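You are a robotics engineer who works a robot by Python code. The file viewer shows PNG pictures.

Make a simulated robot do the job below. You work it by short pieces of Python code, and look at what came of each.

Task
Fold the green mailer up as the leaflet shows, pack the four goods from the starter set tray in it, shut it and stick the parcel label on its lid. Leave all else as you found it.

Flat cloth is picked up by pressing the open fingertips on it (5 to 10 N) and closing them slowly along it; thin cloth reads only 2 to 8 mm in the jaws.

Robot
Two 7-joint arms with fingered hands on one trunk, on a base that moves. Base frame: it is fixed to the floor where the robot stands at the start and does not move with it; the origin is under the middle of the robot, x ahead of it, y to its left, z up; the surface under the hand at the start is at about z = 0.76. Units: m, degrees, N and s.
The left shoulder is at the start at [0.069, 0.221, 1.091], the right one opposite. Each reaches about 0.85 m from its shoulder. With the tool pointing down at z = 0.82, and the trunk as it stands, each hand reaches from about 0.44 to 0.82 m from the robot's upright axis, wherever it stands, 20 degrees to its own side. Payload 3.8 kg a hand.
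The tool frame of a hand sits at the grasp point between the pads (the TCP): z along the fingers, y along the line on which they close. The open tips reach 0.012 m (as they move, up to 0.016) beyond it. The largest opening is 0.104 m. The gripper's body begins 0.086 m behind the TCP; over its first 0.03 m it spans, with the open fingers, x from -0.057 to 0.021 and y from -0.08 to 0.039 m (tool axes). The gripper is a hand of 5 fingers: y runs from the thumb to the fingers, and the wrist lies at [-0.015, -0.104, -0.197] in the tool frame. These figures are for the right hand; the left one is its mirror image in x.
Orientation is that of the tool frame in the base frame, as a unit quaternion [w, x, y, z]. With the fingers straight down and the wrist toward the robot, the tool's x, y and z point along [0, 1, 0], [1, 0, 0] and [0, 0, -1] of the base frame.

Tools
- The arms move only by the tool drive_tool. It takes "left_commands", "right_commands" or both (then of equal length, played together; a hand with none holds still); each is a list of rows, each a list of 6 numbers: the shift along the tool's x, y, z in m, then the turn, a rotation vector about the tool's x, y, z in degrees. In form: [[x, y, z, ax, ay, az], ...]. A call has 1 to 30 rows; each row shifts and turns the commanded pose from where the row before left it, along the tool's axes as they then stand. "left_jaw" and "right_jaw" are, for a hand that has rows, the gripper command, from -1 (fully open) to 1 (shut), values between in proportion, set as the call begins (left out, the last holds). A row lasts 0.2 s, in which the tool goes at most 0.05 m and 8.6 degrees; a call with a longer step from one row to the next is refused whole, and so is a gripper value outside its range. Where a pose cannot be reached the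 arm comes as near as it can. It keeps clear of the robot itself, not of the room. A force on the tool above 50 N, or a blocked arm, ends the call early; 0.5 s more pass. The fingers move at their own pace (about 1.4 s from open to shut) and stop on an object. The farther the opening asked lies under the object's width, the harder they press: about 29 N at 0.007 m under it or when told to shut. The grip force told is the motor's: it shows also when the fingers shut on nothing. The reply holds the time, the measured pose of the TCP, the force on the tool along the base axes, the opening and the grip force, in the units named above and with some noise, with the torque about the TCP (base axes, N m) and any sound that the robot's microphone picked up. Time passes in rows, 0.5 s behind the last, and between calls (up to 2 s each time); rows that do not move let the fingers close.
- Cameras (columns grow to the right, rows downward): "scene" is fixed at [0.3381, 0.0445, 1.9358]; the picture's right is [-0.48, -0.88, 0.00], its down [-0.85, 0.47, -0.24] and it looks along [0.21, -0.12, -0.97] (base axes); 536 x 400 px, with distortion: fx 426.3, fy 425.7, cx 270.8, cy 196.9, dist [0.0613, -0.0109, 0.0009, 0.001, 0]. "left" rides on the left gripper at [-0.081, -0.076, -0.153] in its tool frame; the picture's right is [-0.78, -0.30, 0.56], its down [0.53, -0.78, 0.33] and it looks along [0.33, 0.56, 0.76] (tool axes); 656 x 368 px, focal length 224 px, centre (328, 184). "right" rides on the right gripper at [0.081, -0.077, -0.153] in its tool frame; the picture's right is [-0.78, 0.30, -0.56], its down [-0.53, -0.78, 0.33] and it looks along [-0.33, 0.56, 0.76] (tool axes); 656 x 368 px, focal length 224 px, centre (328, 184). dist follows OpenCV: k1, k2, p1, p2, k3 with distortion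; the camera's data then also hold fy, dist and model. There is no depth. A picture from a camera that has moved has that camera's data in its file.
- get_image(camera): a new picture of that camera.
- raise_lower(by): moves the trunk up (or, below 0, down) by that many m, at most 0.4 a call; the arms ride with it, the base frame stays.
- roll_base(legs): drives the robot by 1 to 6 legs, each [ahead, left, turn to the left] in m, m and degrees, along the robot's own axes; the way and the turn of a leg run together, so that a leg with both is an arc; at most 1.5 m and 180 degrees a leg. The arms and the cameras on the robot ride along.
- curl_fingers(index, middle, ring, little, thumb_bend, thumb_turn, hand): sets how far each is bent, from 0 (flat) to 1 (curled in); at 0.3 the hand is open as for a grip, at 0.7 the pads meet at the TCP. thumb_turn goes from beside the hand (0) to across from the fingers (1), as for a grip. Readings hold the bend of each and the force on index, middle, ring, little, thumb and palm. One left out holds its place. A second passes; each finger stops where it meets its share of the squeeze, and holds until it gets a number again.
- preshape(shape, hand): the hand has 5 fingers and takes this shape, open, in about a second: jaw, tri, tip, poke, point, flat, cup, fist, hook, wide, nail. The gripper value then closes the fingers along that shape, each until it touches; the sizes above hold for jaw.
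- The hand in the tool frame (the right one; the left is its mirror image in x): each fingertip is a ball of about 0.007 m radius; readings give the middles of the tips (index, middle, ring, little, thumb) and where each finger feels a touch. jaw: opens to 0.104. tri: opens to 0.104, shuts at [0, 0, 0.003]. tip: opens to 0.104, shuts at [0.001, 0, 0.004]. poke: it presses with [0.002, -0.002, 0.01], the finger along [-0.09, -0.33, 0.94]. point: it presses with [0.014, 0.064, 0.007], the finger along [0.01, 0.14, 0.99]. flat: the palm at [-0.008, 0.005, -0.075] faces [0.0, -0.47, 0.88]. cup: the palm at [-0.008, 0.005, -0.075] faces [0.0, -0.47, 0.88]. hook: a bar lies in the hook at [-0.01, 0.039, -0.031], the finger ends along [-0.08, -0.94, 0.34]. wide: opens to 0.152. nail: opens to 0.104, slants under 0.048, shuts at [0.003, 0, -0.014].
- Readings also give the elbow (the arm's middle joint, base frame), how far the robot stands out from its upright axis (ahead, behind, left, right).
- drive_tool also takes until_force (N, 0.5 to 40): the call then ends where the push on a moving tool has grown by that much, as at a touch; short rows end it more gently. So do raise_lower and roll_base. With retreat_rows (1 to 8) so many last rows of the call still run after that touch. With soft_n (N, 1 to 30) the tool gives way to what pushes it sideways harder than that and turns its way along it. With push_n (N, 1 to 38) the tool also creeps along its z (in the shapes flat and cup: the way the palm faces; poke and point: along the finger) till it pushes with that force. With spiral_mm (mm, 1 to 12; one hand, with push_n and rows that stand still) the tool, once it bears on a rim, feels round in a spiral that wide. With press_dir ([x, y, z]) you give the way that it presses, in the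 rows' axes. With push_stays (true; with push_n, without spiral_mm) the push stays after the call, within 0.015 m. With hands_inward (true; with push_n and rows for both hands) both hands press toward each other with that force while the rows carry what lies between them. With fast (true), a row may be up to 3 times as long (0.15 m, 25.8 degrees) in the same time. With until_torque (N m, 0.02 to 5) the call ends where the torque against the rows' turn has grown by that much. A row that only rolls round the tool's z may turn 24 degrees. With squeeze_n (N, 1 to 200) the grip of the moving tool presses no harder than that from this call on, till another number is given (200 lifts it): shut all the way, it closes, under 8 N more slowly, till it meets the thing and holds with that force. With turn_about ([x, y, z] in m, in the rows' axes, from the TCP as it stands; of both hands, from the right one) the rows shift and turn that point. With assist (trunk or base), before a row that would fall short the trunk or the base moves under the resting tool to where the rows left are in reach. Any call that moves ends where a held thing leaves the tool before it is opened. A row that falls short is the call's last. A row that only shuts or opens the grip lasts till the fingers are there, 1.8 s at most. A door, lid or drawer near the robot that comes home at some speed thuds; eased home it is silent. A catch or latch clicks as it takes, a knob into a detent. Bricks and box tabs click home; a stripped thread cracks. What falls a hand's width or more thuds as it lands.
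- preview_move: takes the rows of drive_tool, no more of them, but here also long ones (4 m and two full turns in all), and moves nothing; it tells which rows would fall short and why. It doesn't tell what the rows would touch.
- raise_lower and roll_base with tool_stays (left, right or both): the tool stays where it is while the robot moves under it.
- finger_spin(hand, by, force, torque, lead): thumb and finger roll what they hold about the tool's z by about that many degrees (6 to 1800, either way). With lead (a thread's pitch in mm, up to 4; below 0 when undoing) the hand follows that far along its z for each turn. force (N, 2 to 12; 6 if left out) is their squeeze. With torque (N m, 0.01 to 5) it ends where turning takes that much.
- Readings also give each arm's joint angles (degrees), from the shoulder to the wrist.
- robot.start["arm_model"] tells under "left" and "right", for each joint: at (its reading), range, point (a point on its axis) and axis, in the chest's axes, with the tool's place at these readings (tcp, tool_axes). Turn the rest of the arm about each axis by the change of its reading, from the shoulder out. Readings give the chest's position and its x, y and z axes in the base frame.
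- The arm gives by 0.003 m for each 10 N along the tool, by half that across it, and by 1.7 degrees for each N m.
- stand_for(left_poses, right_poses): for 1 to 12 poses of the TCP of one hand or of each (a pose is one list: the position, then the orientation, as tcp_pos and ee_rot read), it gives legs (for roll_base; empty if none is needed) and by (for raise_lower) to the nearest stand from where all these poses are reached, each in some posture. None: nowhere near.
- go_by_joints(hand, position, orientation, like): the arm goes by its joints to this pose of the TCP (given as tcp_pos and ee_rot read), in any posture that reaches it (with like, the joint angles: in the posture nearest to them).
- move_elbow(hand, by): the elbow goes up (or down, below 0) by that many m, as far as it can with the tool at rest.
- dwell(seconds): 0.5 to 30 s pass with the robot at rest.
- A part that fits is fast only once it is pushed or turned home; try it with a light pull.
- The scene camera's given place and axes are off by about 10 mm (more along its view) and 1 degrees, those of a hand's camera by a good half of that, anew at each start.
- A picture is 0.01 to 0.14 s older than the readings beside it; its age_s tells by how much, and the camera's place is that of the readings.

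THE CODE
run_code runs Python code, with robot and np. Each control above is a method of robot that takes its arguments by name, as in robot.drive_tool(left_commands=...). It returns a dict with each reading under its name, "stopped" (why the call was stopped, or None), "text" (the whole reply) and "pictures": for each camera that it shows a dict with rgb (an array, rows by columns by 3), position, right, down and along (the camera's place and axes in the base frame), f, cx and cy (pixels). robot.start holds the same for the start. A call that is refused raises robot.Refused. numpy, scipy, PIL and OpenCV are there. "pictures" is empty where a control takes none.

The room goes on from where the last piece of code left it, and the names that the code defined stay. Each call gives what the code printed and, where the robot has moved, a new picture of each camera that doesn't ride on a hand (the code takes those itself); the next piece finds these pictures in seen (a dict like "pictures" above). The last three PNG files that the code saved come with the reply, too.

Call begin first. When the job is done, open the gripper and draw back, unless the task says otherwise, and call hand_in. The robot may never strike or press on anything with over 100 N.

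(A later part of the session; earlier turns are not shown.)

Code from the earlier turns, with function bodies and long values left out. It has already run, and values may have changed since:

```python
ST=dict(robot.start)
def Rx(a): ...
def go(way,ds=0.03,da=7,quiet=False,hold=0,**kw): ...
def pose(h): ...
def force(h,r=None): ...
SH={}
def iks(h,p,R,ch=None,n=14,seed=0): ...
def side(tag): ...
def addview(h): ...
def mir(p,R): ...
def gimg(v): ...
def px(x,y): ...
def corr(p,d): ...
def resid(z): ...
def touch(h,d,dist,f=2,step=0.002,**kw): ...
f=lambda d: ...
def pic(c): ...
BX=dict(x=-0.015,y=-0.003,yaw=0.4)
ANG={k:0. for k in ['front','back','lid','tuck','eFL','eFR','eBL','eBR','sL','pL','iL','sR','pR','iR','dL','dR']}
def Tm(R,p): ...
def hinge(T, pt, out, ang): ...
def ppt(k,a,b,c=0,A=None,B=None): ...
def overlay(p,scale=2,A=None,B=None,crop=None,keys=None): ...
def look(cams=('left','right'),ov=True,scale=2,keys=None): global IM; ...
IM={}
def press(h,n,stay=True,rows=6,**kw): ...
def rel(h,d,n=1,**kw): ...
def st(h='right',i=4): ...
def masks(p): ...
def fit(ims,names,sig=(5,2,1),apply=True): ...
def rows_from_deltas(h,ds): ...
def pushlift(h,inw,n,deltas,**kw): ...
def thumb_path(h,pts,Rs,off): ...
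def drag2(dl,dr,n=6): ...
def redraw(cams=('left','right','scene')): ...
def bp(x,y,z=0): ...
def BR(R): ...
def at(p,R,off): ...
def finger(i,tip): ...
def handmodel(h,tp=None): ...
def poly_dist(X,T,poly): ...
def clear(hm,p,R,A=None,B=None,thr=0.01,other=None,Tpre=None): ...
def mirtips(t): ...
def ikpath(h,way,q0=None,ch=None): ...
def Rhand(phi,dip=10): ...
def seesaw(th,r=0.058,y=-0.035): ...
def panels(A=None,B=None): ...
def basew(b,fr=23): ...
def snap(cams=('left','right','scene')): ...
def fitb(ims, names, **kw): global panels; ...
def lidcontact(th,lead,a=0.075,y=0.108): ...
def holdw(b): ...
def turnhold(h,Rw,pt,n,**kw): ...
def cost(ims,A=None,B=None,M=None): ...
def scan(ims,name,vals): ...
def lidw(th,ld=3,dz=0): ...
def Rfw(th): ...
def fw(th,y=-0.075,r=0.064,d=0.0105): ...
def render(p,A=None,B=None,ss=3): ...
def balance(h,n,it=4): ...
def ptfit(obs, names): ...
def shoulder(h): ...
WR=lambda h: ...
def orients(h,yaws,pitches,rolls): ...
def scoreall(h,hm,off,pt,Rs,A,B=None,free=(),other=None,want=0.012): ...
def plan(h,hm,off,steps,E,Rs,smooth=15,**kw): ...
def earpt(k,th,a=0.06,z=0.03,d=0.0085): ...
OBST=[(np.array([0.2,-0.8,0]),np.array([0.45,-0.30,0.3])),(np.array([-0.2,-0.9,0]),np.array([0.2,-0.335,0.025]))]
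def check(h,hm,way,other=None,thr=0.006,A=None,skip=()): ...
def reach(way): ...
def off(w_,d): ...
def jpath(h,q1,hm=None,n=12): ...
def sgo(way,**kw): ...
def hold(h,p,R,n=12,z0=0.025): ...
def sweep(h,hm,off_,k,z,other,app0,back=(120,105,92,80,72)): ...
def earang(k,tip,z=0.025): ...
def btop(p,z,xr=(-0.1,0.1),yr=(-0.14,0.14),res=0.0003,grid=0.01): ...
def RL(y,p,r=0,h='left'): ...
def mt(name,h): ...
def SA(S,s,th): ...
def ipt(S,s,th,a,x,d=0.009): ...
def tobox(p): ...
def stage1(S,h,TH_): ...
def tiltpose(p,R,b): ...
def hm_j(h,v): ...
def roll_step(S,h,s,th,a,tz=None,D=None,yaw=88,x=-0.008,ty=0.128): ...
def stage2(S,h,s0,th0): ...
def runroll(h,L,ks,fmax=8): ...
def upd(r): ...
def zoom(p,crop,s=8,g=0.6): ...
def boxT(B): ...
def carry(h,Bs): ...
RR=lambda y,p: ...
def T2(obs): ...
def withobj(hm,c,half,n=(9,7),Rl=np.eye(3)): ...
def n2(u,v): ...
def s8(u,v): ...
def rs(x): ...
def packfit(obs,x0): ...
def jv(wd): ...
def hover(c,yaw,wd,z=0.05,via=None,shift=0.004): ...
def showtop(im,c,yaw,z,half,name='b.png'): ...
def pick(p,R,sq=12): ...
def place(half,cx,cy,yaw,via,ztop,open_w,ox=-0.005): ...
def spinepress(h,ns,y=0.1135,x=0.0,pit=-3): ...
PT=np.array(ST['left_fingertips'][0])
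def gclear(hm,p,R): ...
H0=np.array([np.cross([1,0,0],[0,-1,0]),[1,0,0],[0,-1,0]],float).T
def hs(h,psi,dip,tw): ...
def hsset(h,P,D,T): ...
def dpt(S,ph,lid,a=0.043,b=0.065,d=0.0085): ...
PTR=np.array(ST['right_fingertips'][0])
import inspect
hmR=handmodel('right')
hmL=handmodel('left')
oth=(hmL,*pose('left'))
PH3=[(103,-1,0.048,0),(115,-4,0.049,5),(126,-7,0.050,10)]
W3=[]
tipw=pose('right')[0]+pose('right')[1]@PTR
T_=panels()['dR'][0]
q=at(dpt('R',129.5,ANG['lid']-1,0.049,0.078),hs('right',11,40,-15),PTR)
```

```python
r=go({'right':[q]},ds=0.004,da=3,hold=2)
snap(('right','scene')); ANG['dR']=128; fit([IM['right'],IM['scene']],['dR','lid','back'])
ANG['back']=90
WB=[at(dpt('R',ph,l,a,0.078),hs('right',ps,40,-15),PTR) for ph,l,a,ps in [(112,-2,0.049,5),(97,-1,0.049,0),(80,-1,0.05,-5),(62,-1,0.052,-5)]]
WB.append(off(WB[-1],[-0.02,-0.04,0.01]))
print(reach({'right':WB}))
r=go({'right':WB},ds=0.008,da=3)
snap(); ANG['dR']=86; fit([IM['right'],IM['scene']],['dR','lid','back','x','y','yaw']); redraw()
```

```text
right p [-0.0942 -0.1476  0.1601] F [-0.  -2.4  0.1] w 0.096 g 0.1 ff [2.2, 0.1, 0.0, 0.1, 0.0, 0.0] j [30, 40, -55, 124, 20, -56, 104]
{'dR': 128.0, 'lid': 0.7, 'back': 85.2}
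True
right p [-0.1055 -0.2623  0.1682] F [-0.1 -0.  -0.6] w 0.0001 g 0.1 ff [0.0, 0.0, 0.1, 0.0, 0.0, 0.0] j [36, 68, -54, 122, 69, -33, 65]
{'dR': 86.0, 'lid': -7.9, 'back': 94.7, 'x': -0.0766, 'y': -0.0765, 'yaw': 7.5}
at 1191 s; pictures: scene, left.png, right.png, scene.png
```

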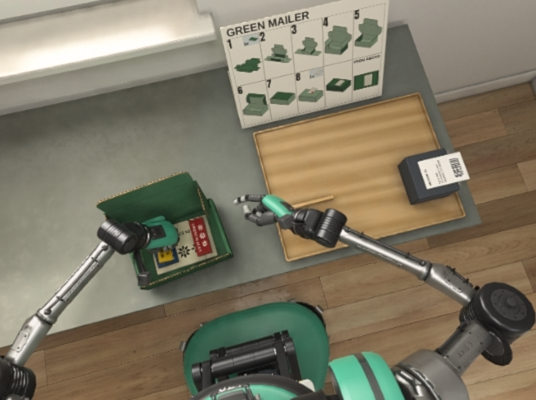

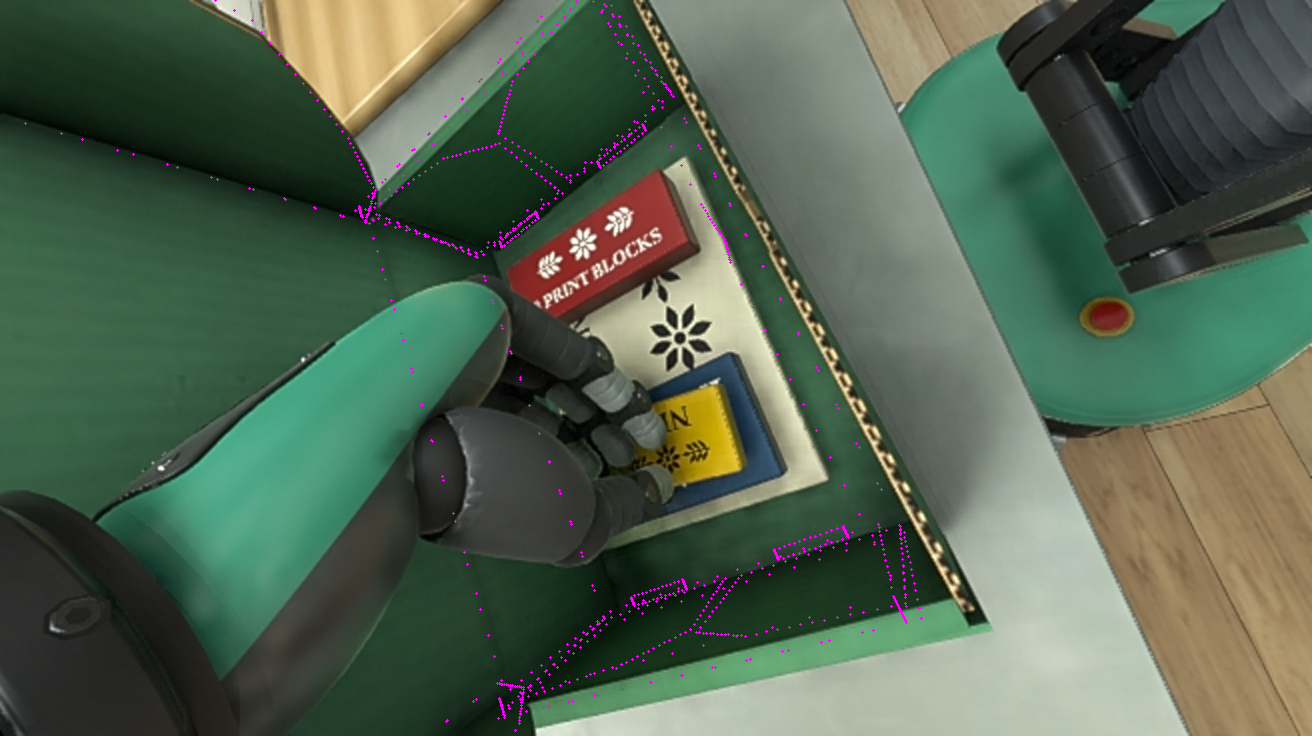

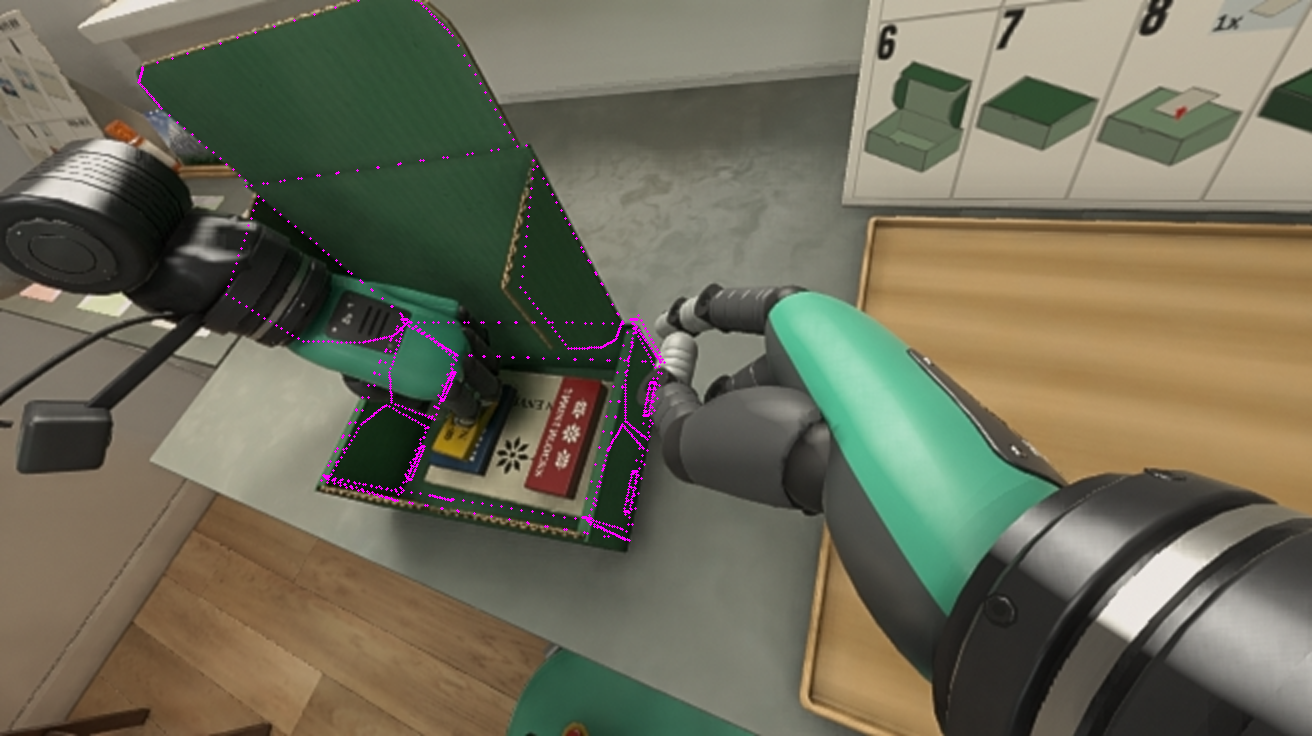

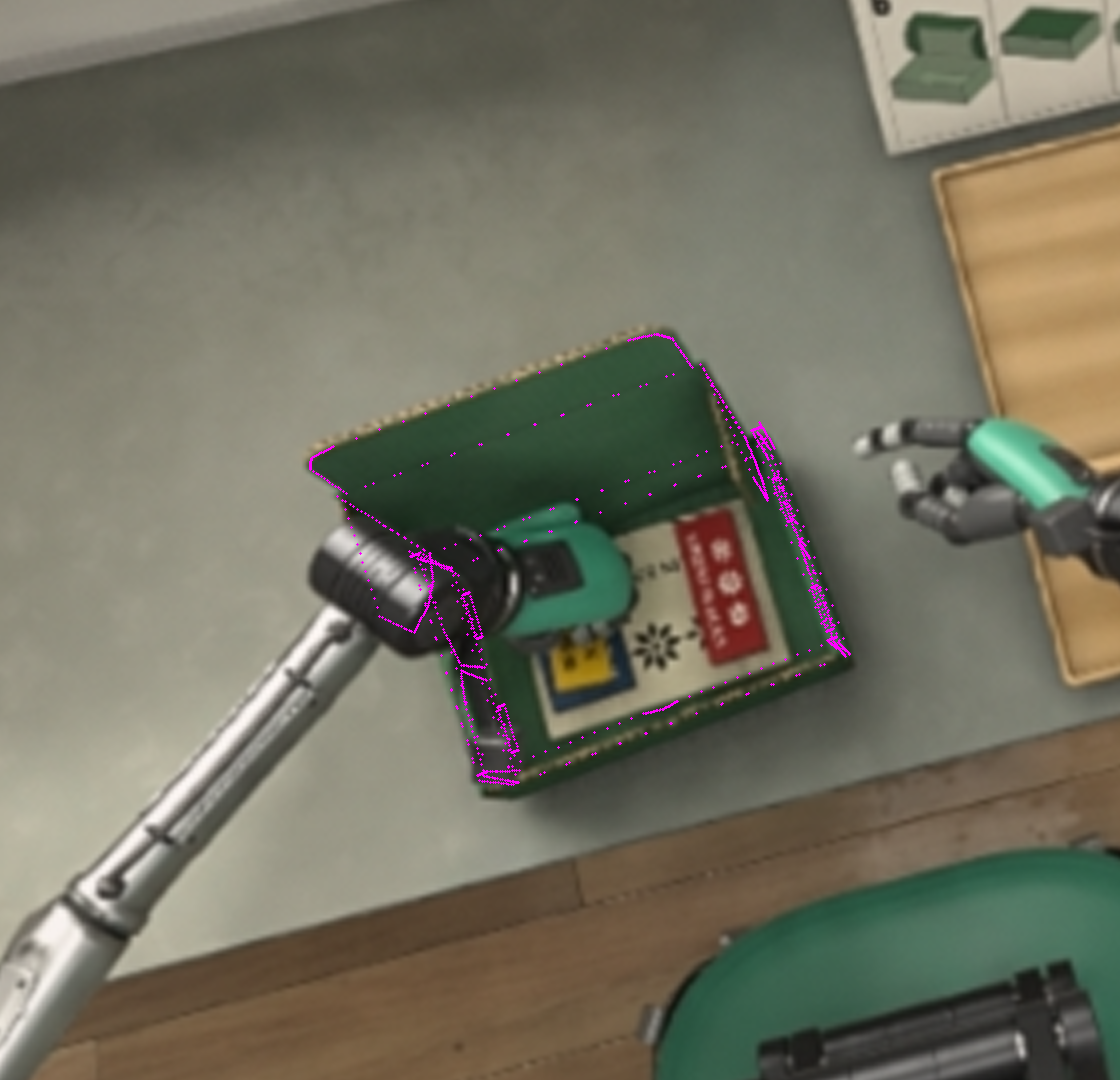

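```python
BX.update(x=-0.0837,y=-0.078,yaw=7.4); ANG.update(back=87,lid=0,dR=93)
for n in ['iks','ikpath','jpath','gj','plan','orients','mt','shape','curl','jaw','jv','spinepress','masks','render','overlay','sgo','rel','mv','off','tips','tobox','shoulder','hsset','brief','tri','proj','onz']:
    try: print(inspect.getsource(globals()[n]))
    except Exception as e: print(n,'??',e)
print(H0,PT,PTR,OBST,WR)
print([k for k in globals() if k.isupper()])
```

```text
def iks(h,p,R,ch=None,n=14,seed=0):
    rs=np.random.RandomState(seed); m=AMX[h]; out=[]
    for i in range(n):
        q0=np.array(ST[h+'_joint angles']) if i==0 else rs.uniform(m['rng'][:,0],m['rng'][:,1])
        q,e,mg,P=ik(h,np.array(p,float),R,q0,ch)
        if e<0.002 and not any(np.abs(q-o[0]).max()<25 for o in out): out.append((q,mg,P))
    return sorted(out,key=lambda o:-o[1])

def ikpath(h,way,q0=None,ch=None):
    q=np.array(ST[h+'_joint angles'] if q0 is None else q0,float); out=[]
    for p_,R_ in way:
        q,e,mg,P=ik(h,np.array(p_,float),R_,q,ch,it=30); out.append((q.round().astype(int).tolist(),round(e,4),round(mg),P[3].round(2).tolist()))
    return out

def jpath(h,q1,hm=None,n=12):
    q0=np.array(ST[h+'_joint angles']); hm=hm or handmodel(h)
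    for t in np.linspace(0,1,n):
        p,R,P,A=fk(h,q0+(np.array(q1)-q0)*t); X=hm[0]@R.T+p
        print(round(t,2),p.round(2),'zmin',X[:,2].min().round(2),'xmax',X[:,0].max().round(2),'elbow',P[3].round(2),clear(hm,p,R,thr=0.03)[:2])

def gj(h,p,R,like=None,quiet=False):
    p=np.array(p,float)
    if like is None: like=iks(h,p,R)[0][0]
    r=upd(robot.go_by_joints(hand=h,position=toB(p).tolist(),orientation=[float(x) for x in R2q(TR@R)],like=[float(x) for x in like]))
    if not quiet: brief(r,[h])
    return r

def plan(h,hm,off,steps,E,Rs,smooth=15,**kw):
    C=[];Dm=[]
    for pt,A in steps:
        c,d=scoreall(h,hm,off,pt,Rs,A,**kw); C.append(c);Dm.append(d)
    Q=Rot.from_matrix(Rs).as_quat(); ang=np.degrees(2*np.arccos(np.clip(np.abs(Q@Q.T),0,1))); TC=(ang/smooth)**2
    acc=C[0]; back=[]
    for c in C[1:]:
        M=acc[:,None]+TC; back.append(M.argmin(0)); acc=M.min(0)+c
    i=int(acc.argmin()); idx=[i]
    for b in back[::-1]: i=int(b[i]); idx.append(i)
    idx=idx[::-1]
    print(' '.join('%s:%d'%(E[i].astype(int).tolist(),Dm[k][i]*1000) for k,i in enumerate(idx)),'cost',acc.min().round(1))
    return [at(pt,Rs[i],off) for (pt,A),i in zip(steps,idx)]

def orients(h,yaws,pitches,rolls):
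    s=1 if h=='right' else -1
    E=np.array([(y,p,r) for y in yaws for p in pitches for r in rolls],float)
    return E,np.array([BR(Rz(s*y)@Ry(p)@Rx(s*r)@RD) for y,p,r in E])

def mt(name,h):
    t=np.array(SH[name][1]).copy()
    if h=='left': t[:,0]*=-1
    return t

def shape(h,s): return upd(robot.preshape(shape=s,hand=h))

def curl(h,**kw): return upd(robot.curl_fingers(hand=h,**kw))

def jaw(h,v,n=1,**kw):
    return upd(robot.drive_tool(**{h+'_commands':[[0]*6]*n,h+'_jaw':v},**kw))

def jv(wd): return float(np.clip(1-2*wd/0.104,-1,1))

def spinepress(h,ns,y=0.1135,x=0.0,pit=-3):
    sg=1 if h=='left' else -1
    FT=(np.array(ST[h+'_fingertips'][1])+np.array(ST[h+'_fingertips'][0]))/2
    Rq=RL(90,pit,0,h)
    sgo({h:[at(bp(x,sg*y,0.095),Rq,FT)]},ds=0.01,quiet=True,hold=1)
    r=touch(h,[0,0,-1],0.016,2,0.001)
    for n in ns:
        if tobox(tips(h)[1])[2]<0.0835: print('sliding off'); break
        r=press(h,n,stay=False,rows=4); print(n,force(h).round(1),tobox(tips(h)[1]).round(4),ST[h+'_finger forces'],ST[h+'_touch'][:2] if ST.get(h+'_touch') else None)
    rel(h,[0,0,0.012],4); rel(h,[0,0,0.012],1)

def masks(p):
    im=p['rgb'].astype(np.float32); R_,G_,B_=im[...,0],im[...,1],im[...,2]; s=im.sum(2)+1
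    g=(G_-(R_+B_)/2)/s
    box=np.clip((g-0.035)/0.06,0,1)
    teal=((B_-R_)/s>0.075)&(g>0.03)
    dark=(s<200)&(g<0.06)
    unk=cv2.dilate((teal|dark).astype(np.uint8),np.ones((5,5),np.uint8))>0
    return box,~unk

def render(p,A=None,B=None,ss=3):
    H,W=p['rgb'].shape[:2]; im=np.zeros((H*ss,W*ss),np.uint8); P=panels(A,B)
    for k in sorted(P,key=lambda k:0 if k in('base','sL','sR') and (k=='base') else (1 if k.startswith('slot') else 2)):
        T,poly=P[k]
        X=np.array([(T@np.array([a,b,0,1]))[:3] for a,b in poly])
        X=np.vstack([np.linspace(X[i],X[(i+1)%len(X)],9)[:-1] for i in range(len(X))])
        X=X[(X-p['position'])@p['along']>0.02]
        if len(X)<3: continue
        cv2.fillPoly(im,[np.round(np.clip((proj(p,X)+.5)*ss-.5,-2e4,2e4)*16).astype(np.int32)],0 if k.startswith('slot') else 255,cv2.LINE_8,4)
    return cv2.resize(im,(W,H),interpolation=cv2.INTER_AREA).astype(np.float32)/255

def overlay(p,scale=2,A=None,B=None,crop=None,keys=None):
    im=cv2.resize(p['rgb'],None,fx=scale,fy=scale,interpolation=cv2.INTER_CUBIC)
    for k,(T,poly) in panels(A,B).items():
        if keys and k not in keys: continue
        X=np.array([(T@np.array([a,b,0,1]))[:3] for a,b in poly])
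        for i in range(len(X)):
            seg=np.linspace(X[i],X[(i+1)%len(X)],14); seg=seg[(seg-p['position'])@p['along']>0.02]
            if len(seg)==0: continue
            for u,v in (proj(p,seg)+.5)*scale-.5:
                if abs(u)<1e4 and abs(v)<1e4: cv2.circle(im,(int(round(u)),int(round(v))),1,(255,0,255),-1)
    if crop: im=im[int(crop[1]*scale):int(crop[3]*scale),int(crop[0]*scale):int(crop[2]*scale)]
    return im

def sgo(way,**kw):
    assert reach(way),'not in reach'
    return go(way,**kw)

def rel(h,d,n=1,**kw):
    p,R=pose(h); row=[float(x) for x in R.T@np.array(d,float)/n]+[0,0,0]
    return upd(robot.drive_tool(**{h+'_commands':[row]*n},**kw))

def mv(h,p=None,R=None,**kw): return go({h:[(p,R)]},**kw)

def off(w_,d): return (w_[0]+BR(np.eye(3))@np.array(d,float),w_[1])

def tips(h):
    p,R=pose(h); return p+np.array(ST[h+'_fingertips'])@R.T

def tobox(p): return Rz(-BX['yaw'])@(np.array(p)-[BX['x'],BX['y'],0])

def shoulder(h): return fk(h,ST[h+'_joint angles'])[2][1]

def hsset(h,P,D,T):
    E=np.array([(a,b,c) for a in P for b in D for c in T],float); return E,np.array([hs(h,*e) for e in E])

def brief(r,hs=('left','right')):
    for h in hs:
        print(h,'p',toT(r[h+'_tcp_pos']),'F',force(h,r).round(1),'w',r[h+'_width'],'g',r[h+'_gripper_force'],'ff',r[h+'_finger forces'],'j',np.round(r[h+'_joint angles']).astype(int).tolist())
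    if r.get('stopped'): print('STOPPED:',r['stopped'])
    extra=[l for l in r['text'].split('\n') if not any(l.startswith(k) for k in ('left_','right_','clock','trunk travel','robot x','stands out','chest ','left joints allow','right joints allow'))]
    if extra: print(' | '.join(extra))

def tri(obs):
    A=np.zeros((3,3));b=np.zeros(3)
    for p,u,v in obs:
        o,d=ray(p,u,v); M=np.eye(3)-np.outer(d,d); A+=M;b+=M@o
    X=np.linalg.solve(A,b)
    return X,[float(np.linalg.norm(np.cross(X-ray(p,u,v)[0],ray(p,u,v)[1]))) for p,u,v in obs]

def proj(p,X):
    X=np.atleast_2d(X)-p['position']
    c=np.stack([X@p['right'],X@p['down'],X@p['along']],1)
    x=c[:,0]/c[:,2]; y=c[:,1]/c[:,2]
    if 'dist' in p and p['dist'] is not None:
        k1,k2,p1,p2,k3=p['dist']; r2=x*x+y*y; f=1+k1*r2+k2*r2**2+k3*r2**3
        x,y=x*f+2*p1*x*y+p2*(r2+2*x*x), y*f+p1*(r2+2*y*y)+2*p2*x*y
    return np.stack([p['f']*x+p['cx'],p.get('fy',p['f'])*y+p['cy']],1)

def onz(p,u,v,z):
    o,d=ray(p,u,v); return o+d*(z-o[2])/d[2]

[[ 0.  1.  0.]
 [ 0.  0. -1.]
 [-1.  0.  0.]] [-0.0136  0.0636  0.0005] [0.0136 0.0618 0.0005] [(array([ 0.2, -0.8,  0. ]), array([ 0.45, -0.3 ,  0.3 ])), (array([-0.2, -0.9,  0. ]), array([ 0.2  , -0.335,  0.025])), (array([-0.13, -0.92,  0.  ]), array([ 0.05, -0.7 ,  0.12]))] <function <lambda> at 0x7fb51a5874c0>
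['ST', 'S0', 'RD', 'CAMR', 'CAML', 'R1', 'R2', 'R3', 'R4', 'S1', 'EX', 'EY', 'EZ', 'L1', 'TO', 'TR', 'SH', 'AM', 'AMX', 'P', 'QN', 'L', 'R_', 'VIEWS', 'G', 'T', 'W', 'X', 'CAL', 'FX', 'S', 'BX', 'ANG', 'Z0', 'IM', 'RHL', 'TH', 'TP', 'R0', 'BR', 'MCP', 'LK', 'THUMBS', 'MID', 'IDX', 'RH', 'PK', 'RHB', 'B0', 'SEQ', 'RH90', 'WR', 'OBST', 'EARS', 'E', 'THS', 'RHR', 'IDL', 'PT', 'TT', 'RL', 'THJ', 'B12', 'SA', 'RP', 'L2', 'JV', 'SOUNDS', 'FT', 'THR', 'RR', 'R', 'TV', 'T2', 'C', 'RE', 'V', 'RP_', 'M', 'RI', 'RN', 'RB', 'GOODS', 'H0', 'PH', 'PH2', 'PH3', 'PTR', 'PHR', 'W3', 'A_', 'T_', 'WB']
at 1191 s; pictures: none, as the robot has not moved
```

```python
p0=pose('left')
WX=[off(p0,[-0.004,0,0.015]),off(p0,[-0.012,0,0.06]),off(p0,[-0.07,0,0.088])]
print(check('left',hmL,WX,thr=0.008)); print(reach({'left':WX}))
r=go({'left':WX[:1]},ds=0.004); r=go({'left':WX[1:]},ds=0.012)
snap(); fit([IM['left'],IM['right'],IM['scene']],['lid','back','x','y','yaw','dL','front']); redraw()
```

```text
True
True
left p [-0.0903 -0.0274  0.0576] F [0.9 0.5 0.2] w 0.0064 g 0.0 ff [0.0, 0.0, 0.1, 0.0, 0.1, 0.0] j [56, 46, -72, 100, 70, -69, -29]
left p [-0.1537 -0.0381  0.1358] F [-0.4  0.1  0.1] w 0.0074 g 0.1 ff [0.0, 0.0, 0.0, 0.0, 0.0, 0.1] j [57, 55, -68, 120, 72, -76, -17]
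{'lid': -1.9, 'back': 88.6, 'x': -0.0852, 'y': -0.076, 'yaw': 7.0, 'dL': 77.9, 'front': 86.8}
at 1195 s; pictures: scene, left.png, right.png, scene.png
```

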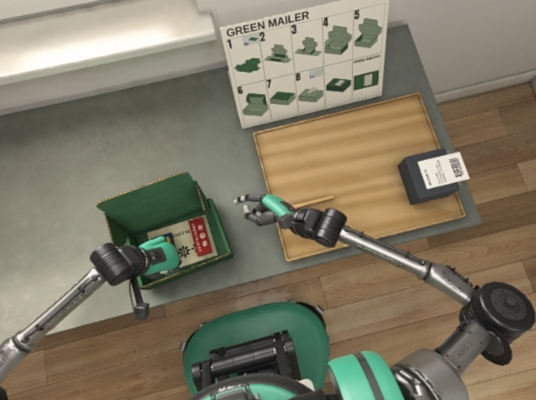

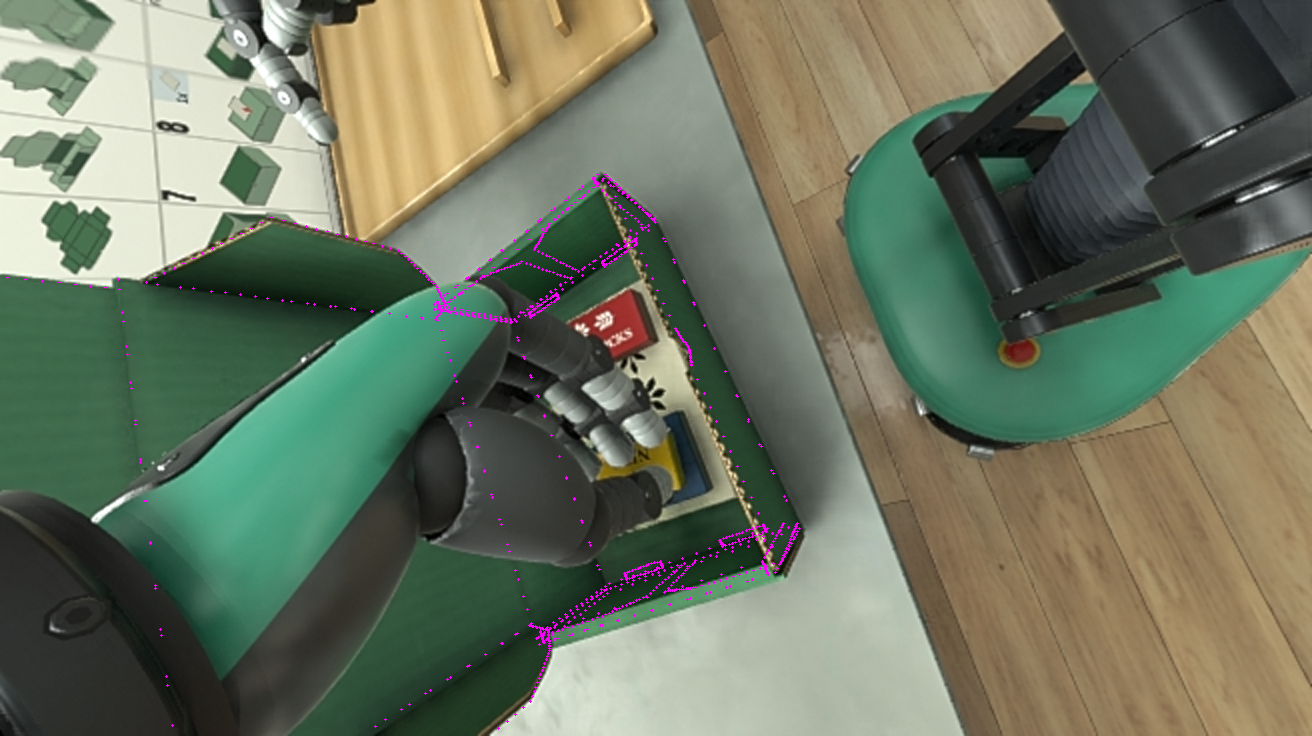

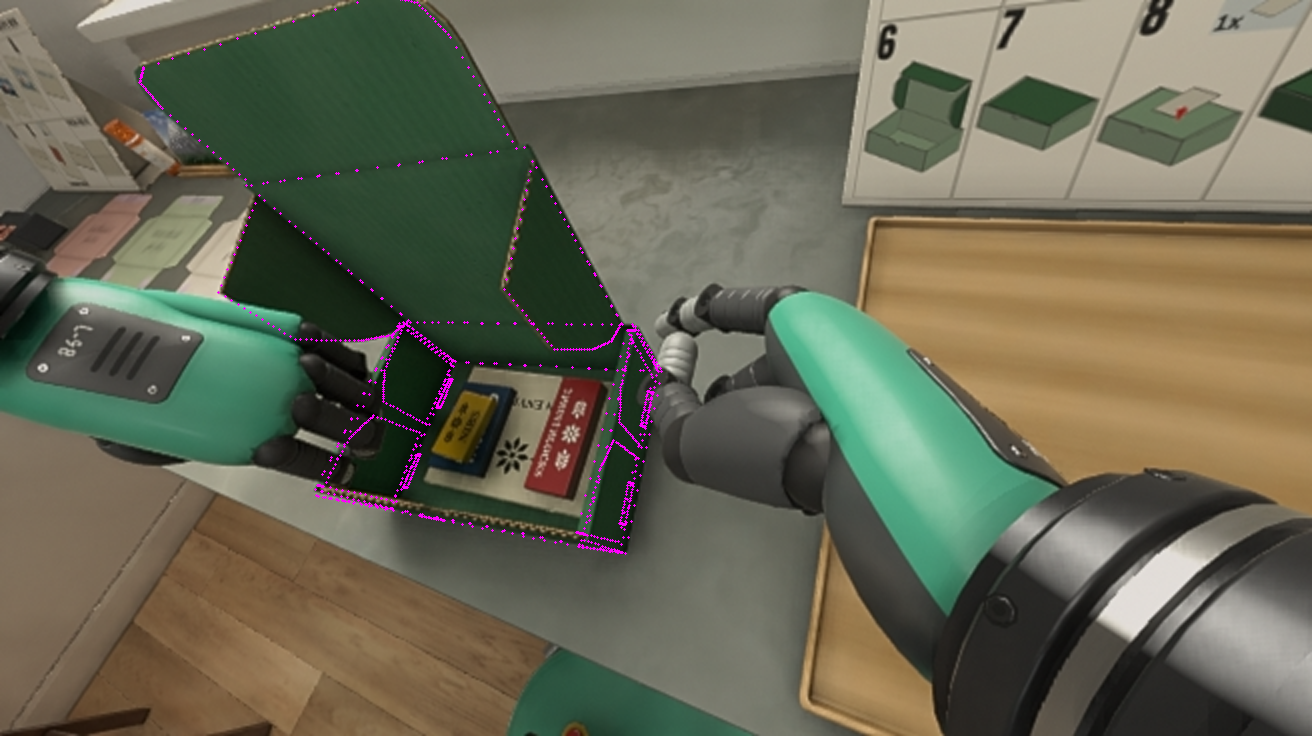

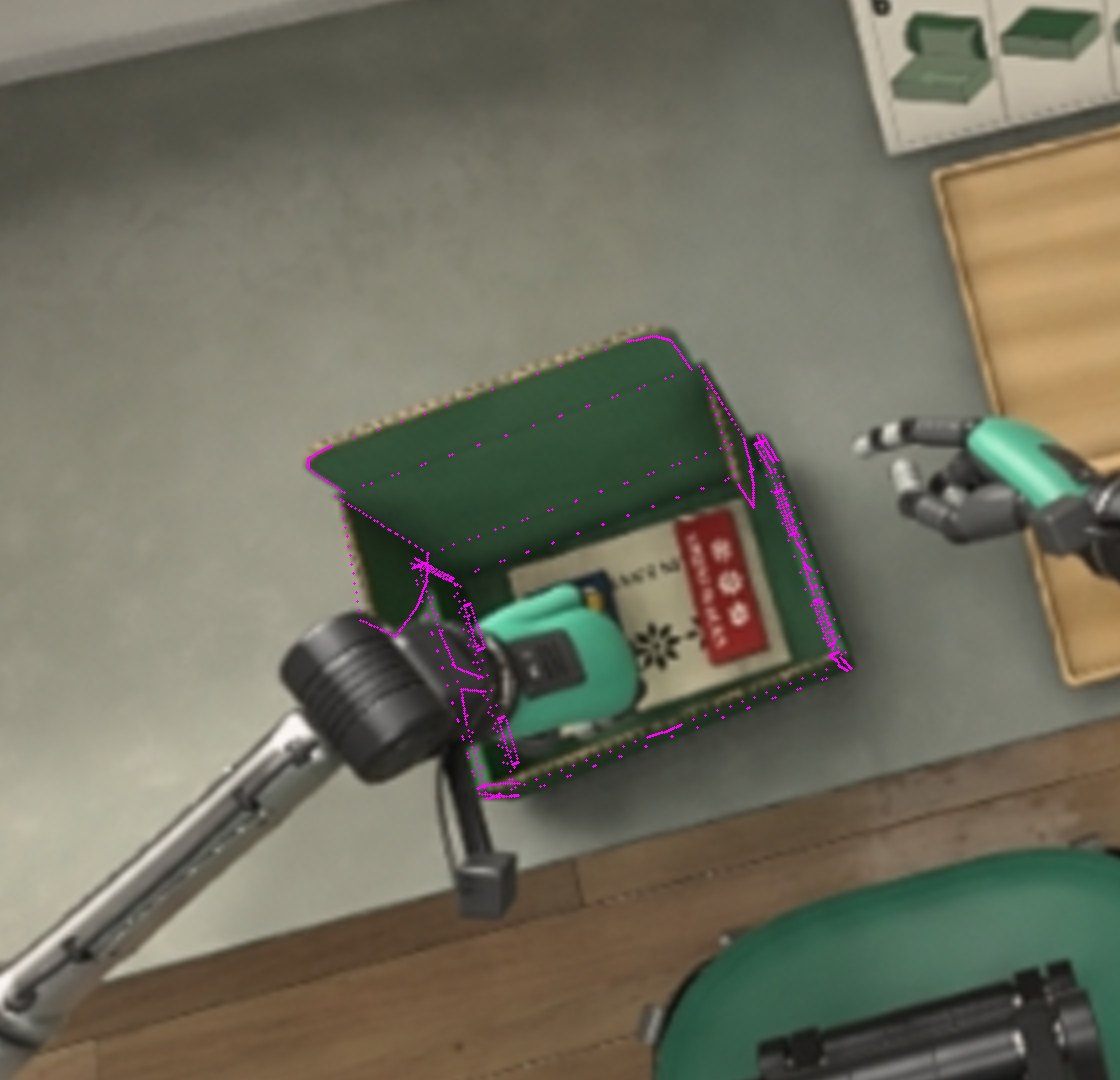

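```python
ANG.update(front=90)
p0=pose('left')
WX=[off(p0,[-0.03,0.03,0.02]),(bp(-0.07,0.17,0.17),hs('left',20,40,-15))]
print(check('left',hmL,WX,thr=0.01)); print(reach({'left':WX})); print(ikpath('left',WX))
```

```text
True
True
[([59, 64, -69, 129, 76, -74, -16], np.float64(0.0), 15, [-0.36, 0.3, 0.38]), ([84, 111, -120, 144, 8, -25, 137], np.float64(0.0071), 0, [-0.57, 0.33, 0.46])]
at 1195 s; pictures: scene
```

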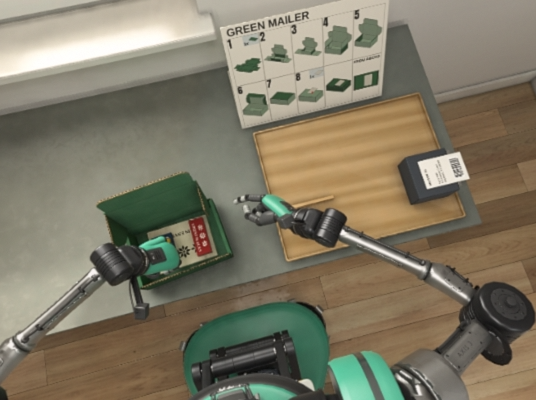

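```python
WX=[off(p0,[-0.02,0.04,0.02]),(bp(-0.06,0.15,0.165),RL(85,-10)),(bp(-0.02,0.20,0.17),hs('left',-5,40,-15))]
print(check('left',hmL,WX,thr=0.01)); print(ikpath('left',WX))
r=sgo({'left':WX},ds=0.02)
snap(); fit([IM['left'],IM['right'],IM['scene']],['lid','back','x','y','yaw','dL']); redraw()
```

```text
True
[([59, 65, -68, 128, 77, -74, -19], np.float64(0.0), 16, [-0.36, 0.3, 0.38]), ([44, 89, -61, 119, 126, -47, -72], np.float64(0.0), 25, [-0.46, 0.34, 0.44]), ([59, 101, -87, 120, 130, -17, 12], np.float64(0.0), 24, [-0.51, 0.34, 0.48])]
left p [-0.1294  0.1189  0.1697] F [-1.1  0.7  0.5] w 0.0074 g 0.2 ff [0.1, 0.0, 0.0, 0.1, 0.0, 0.0] j [35, 101, -66, 120, 148, -14, -4]
{'lid': -2.8, 'back': 89.3, 'x': -0.0845, 'y': -0.0765, 'yaw': 6.7, 'dL': 83.2}
at 1200 s; pictures: scene, left.png, right.png, scene.png
```

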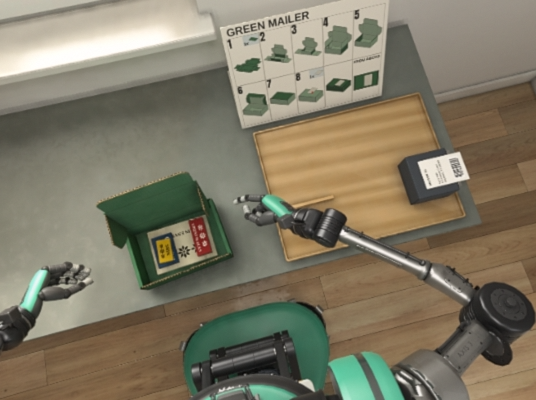

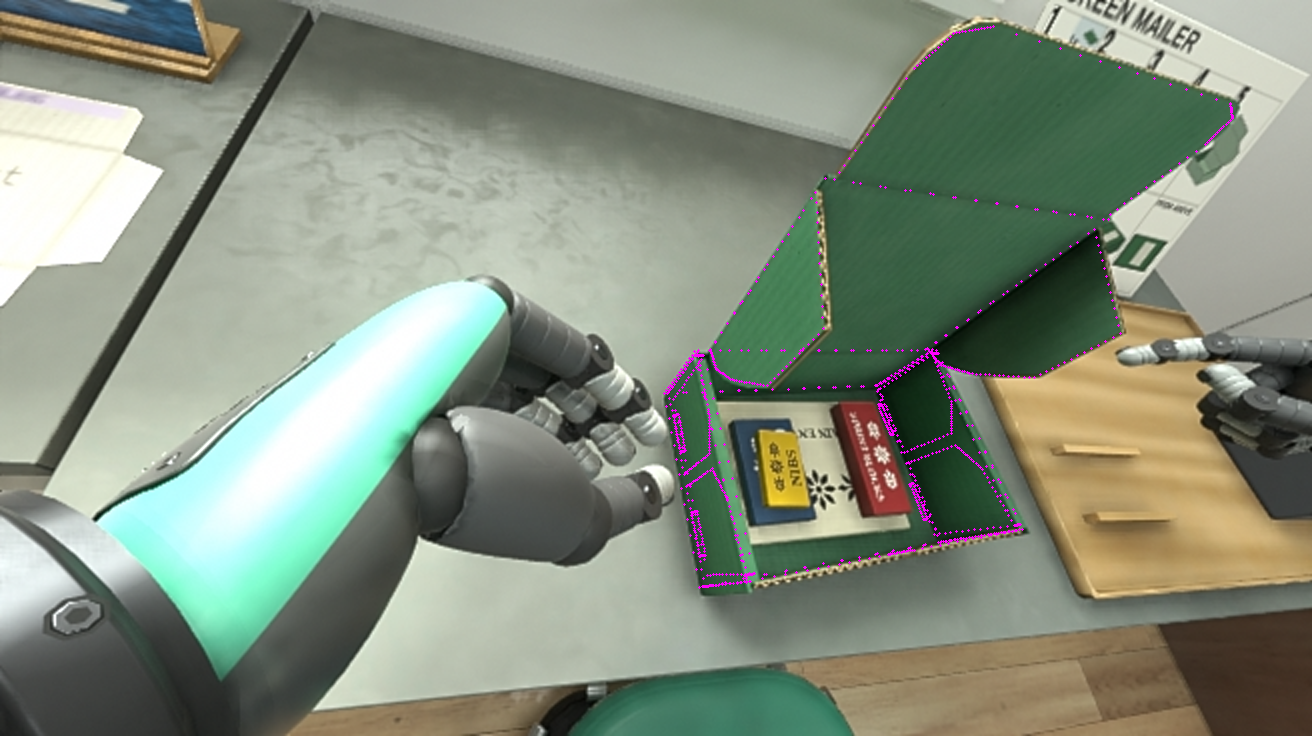

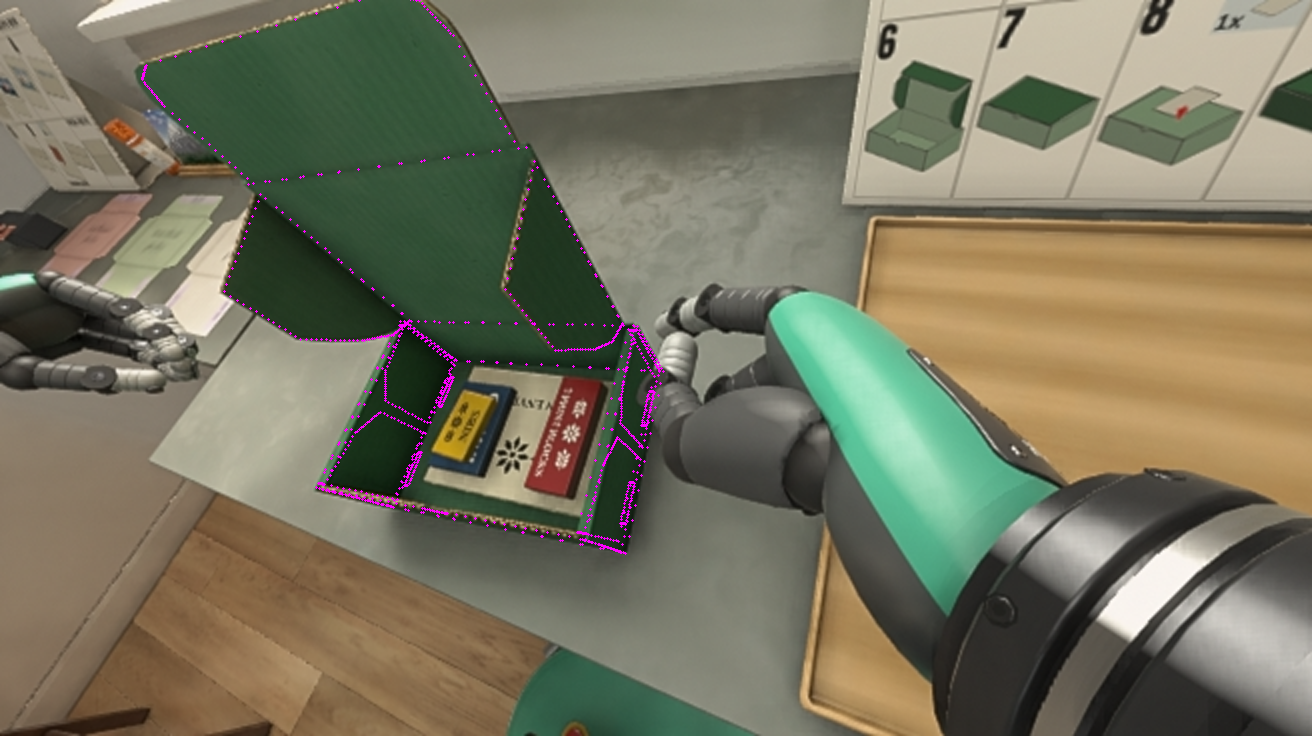

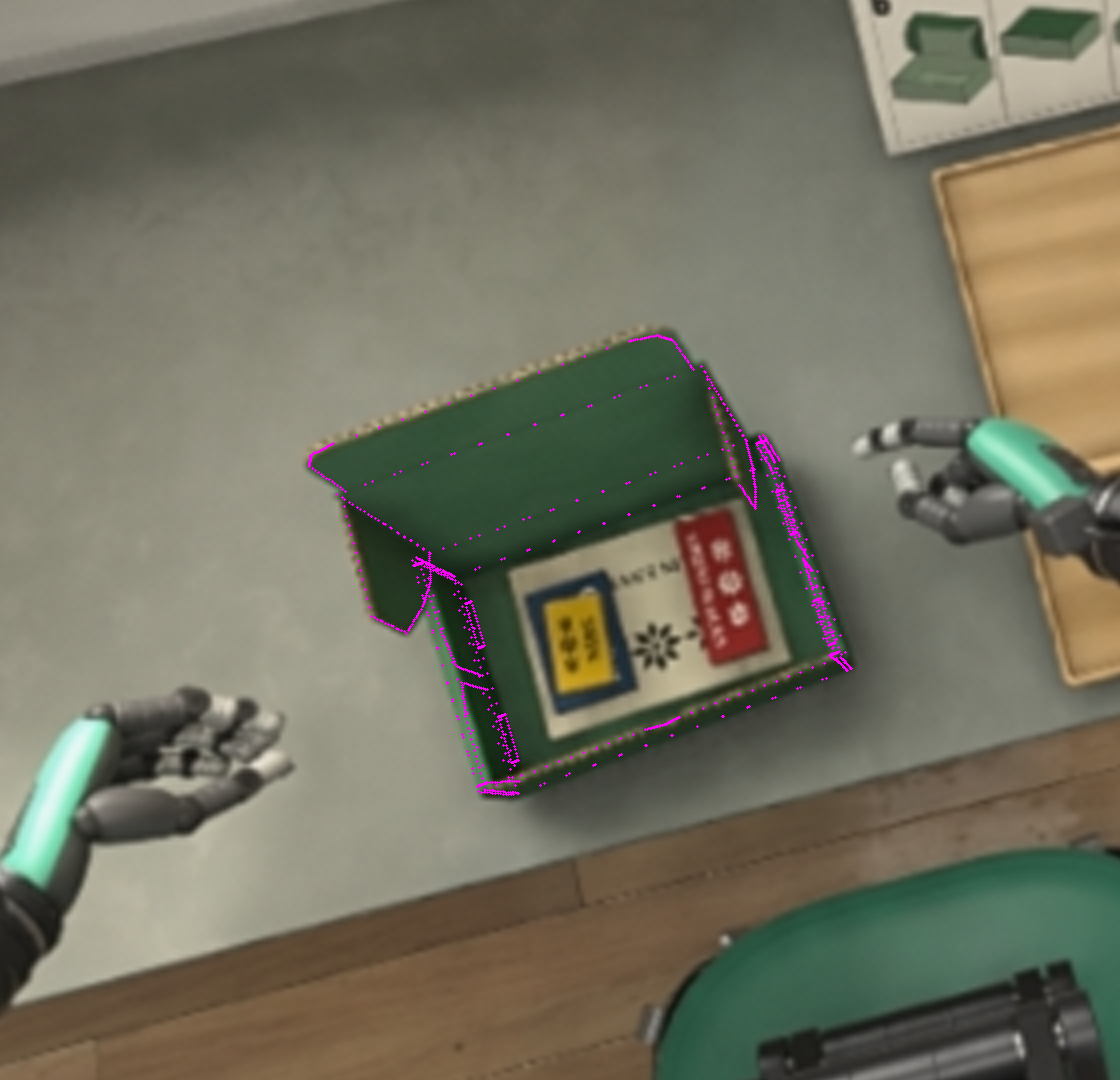

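```python
print(SH.keys())
hmPL=handmodel('left',mt('point','left')) if 'point' in SH else None
ANG['dR']=93
res=[]
for psi in (10,20,30,40,50):
  for dip in (-25,-15,-5,5):
    for tw in (-30,-15,0,15):
      for yy in (0.02,-0.02):
        A={'lid':4}
        q=at(ppt('lid',0.124,yy,0.0085,A),hs('left',psi,dip,tw),PT)
        ds=[c for t in (50,100) for c in clear(hmPL,*q,A={**A,'tuck':t},thr=0.03) if not(c[1]=='lid' and c[2]=='indextip')]
        d=min(ds) if ds else (30,)
        if d[0]>=4:
            s=iks('left',*q,n=4)
            if s: res.append((d,psi,dip,tw,yy,round(s[0][1]),s[0][0].round().astype(int).tolist(),s[0][2][3].round(2).tolist()))
for r_ in sorted(res,key=lambda r:-min(r[0][0],12)-min(r[5],20))[:25]: print(r_)
print(tobox(ppt('lid',0.124,0.02,0.0085)))
```

```text
dict_keys(['poke', 'point', 'flat', 'hook', 'fist', 'wide', 'tip', 'nail', 'nail-0.5', 'nail0.0', 'nail0.3', 'nail0.6', 'nail1.0', 'jaw-1', 'jaw0', 'jaw.9', 'wide-1', 'n', 'thumbnail', 'thumbpad', 'hold', 'pointer'])
((10, 'tuck', 'thumbtip'), 50, -5, 15, 0.02, 40, [7, 32, -55, 104, 89, 62, 11], [-0.46, 0.18, 0.2])
((10, 'tuck', 'thumbtip'), 50, -5, 15, -0.02, 44, [7, 24, -55, 100, 87, 61, 8], [-0.46, 0.14, 0.19])
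((9, 'tuck', 'thumbtip'), 40, -5, 15, 0.02, 38, [13, 42, -63, 106, 91, 60, 20], [-0.44, 0.22, 0.23])
((9, 'tuck', 'thumbtip'), 40, -5, 15, -0.02, 40, [12, 35, -61, 104, 89, 58, 15], [-0.44, 0.19, 0.21])
((8, 'lid', 'index'), 30, -5, 15, 0.02, 37, [21, 51, -71, 107, 89, 56, 31], [-0.42, 0.26, 0.27])
((8, 'lid', 'index'), 30, -5, 15, -0.02, 39, [19, 43, -68, 105, 88, 54, 26], [-0.42, 0.23, 0.24])
((5, 'lid', 'index'), 20, -5, 15, 0.02, 39, [25, 56, -74, 105, 79, 51, 46], [-0.42, 0.27, 0.29])
((5, 'lid', 'index'), 20, -5, 15, -0.02, 40, [26, 50, -74, 104, 82, 50, 40], [-0.41, 0.25, 0.27])
((5, 'lid', 'index'), 20, 5, 15, -0.02, 32, [24, 55, -70, 112, 93, 41, 26], [-0.42, 0.27, 0.29])
((5, 'tuck', 'index'), 30, 5, 15, 0.02, 29, [20, 56, -68, 115, 100, 50, 17], [-0.43, 0.27, 0.28])
((5, 'tuck', 'index'), 30, 5, 15, -0.02, 31, [17, 48, -65, 113, 101, 48, 10], [-0.43, 0.25, 0.25])
((5, 'tuck', 'thumb'), 50, -25, 0, 0.02, 47, [10, 26, -58, 96, 82, 68, 39], [-0.45, 0.15, 0.19])
((5, 'tuck', 'thumb'), 50, -25, 0, -0.02, 42, [10, 19, -57, 91, 79, 67, 37], [-0.44, 0.12, 0.18])
((4, 'tuck', 'thumb'), 20, -25, 0, 0.02, 43, [22, 50, -72, 101, 75, 58, 70], [-0.42, 0.25, 0.26])
((4, 'tuck', 'thumb'), 20, -25, 0, -0.02, 45, [24, 44, -73, 99, 77, 56, 65], [-0.4, 0.23, 0.25])
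((4, 'tuck', 'thumb'), 30, -25, 0, 0.02, 43, [18, 43, -68, 101, 81, 61, 57], [-0.42, 0.23, 0.24])
((4, 'tuck', 'thumb'), 30, -25, 0, -0.02, 43, [35, 40, -89, 99, 93, 72, 52], [-0.36, 0.21, 0.25])
((4, 'tuck', 'thumb'), 40, -25, 0, 0.02, 42, [24, 39, -76, 99, 91, 73, 46], [-0.4, 0.21, 0.23])
((4, 'tuck', 'thumb'), 40, -25, 0, -0.02, 48, [15, 29, -64, 96, 82, 65, 43], [-0.43, 0.16, 0.2])
((4, 'tuck', 'index'), 40, 5, 15, 0.02, 29, [12, 47, -61, 115, 104, 56, 5], [-0.45, 0.24, 0.25])
((4, 'tuck', 'index'), 40, 5, 15, -0.02, 32, [10, 38, -58, 112, 102, 53, -1], [-0.45, 0.21, 0.22])
((4, 'tuck', 'index'), 50, 5, 15, 0.02, 31, [4, 35, -53, 113, 101, 59, -5], [-0.47, 0.19, 0.21])
((4, 'tuck', 'index'), 50, 5, 15, -0.02, 35, [4, 26, -52, 109, 98, 57, -9], [-0.47, 0.15, 0.19])
[0.077 0.02  0.201]
at 1200 s; pictures: none, as the robot has not moved
```

```python
print(SH['point'][1],SH['pointer'],ST['right_fingertips'],ST.get('right_finger bends'),[k for k in ST if k.startswith('right')])
A={'lid':4}
QS=at(ppt('lid',0.124,0.0,0.0085,A),hs('left',40,-5,15),PT)
othS=(hmPL,*QS)
X=hmPL[0]@QS[1].T+QS[0]
for tag in ('cam','wrist','palm','thumb'): print(tag,np.array([tobox(x) for x in X[hmPL[2]==tag]]).mean(0).round(3))
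print(tobox(ppt('tuck',0.052,-0.05,-0.0085,A)))
```

```text
[[ 0.0143  0.0674 -0.0013]
 [-0.0093 -0.0085 -0.0505]
 [-0.0247 -0.0099 -0.0599]
 [-0.0377 -0.0098 -0.0619]
 [ 0.0193  0.0339 -0.0265]] ([0.13, 0.93, 0.94, 0.96, 1.0, 0.97], array([[ 0.0093,  0.0827, -0.0099],
       [-0.009 , -0.0037, -0.0466],
       [-0.0254, -0.0074, -0.0539],
       [-0.0363, -0.008 , -0.061 ],
       [ 0.0082, -0.0024, -0.0395]]), 0.0745) [[0.0135, 0.0628, 0.0008], [-0.0099, -0.0066, -0.0567], [-0.0255, -0.0091, -0.062], [-0.0373, -0.0102, -0.067], [0.018, 0.031, -0.0265]] None ['right_tcp_pos', 'right_ee_rot', 'right_force', 'right_wrist_torque', 'right_width', 'right_gripper_force', 'right_shape', 'right_bend', 'right_finger forces', 'right_fingertips', 'right_joint angles', 'right_elbow', "right joints allow a turn about the tool's z of", 'right_mean force', 'right_touch', 'right hand out of reach, approached as far as the arm can', 'right_still pressing with']
cam [-0.169  0.023  0.217]
wrist [-0.144  0.038  0.12 ]
palm [-0.056  0.037  0.141]
thumb [-0.031 -0.012  0.176]
[ 0.0746 -0.05    0.2778]
at 1200 s; pictures: none, as the robot has not moved
```

```python
QS=at(ppt('lid',0.124,0.005,0.0085,A),hs('left',40,-3,13),PT)
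othS=(hmPL,*QS)
print(clear(hmPL,*QS,A={**A,'tuck':100},thr=0.035))
hmR=handmodel('right')
E,Rs=orients('right',range(-10,101,10),range(-50,41,10),range(-45,46,15))
steps=[(ppt('tuck',0.052,-0.06,-0.0085,{'lid':l,'tuck':t}),{'lid':l,'tuck':t}) for l,t in [(-2,0),(4,15),(4,35),(4,55),(4,75),(4,98)]]
WT=plan('right',hmR,PTR,steps,E,Rs,free=[('tuck','indextip')],other=othS)
print(ikpath('right',WT))
for q,(pt,A_) in zip(WT,steps): print(clear(hmR,*q,A=A_,thr=0.012,other=othS))
```

```text
[(-1, 'lid', 'indextip'), (7, 'tuck', 'thumbtip'), (8, 'tuck', 'thumb'), (11, 'lid', 'index'), (12, 'tuck', 'index'), (13, 'tuck', 'indextip'), (25, 'tuck', 'palm'), (29, 'front', 'palm'), (34, 'tuck', 'middle')]
[20, 20, 30]:6 [10, 20, 30]:9 [10, 10, 30]:13 [10, 0, 30]:12 [10, 0, 30]:12 [10, 0, 30]:12 cost 6.5
[([79, 31, -66, 89, 88, -77, 42], np.float64(0.0), 38, [-0.23, -0.52, 0.4]), ([80, 38, -71, 105, 84, -72, 62], np.float64(0.0), 39, [-0.25, -0.55, 0.41]), ([76, 45, -71, 117, 72, -63, 67], np.float64(0.0), 27, [-0.27, -0.58, 0.4]), ([67, 50, -71, 126, 56, -56, 71], np.float64(0.0), 18, [-0.3, -0.6, 0.38]), ([62, 50, -69, 128, 53, -56, 71], np.float64(0.0), 16, [-0.31, -0.6, 0.36]), ([57, 50, -68, 128, 49, -55, 70], np.float64(0.0), 16, [-0.31, -0.6, 0.35])]
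[(1, 'tuck', 'indextip'), (7, 'tuck', 'index'), (11, 'tuck', 'thumbtip')]
[(1, 'tuck', 'indextip'), (10, 'tuck', 'index')]
[(1, 'tuck', 'indextip'), (11, 'tuck', 'index')]
[(1, 'tuck', 'indextip')]
[(1, 'tuck', 'indextip')]
[(0, 'tuck', 'indextip')]
at 1200 s; pictures: none, as the robot has not moved
```

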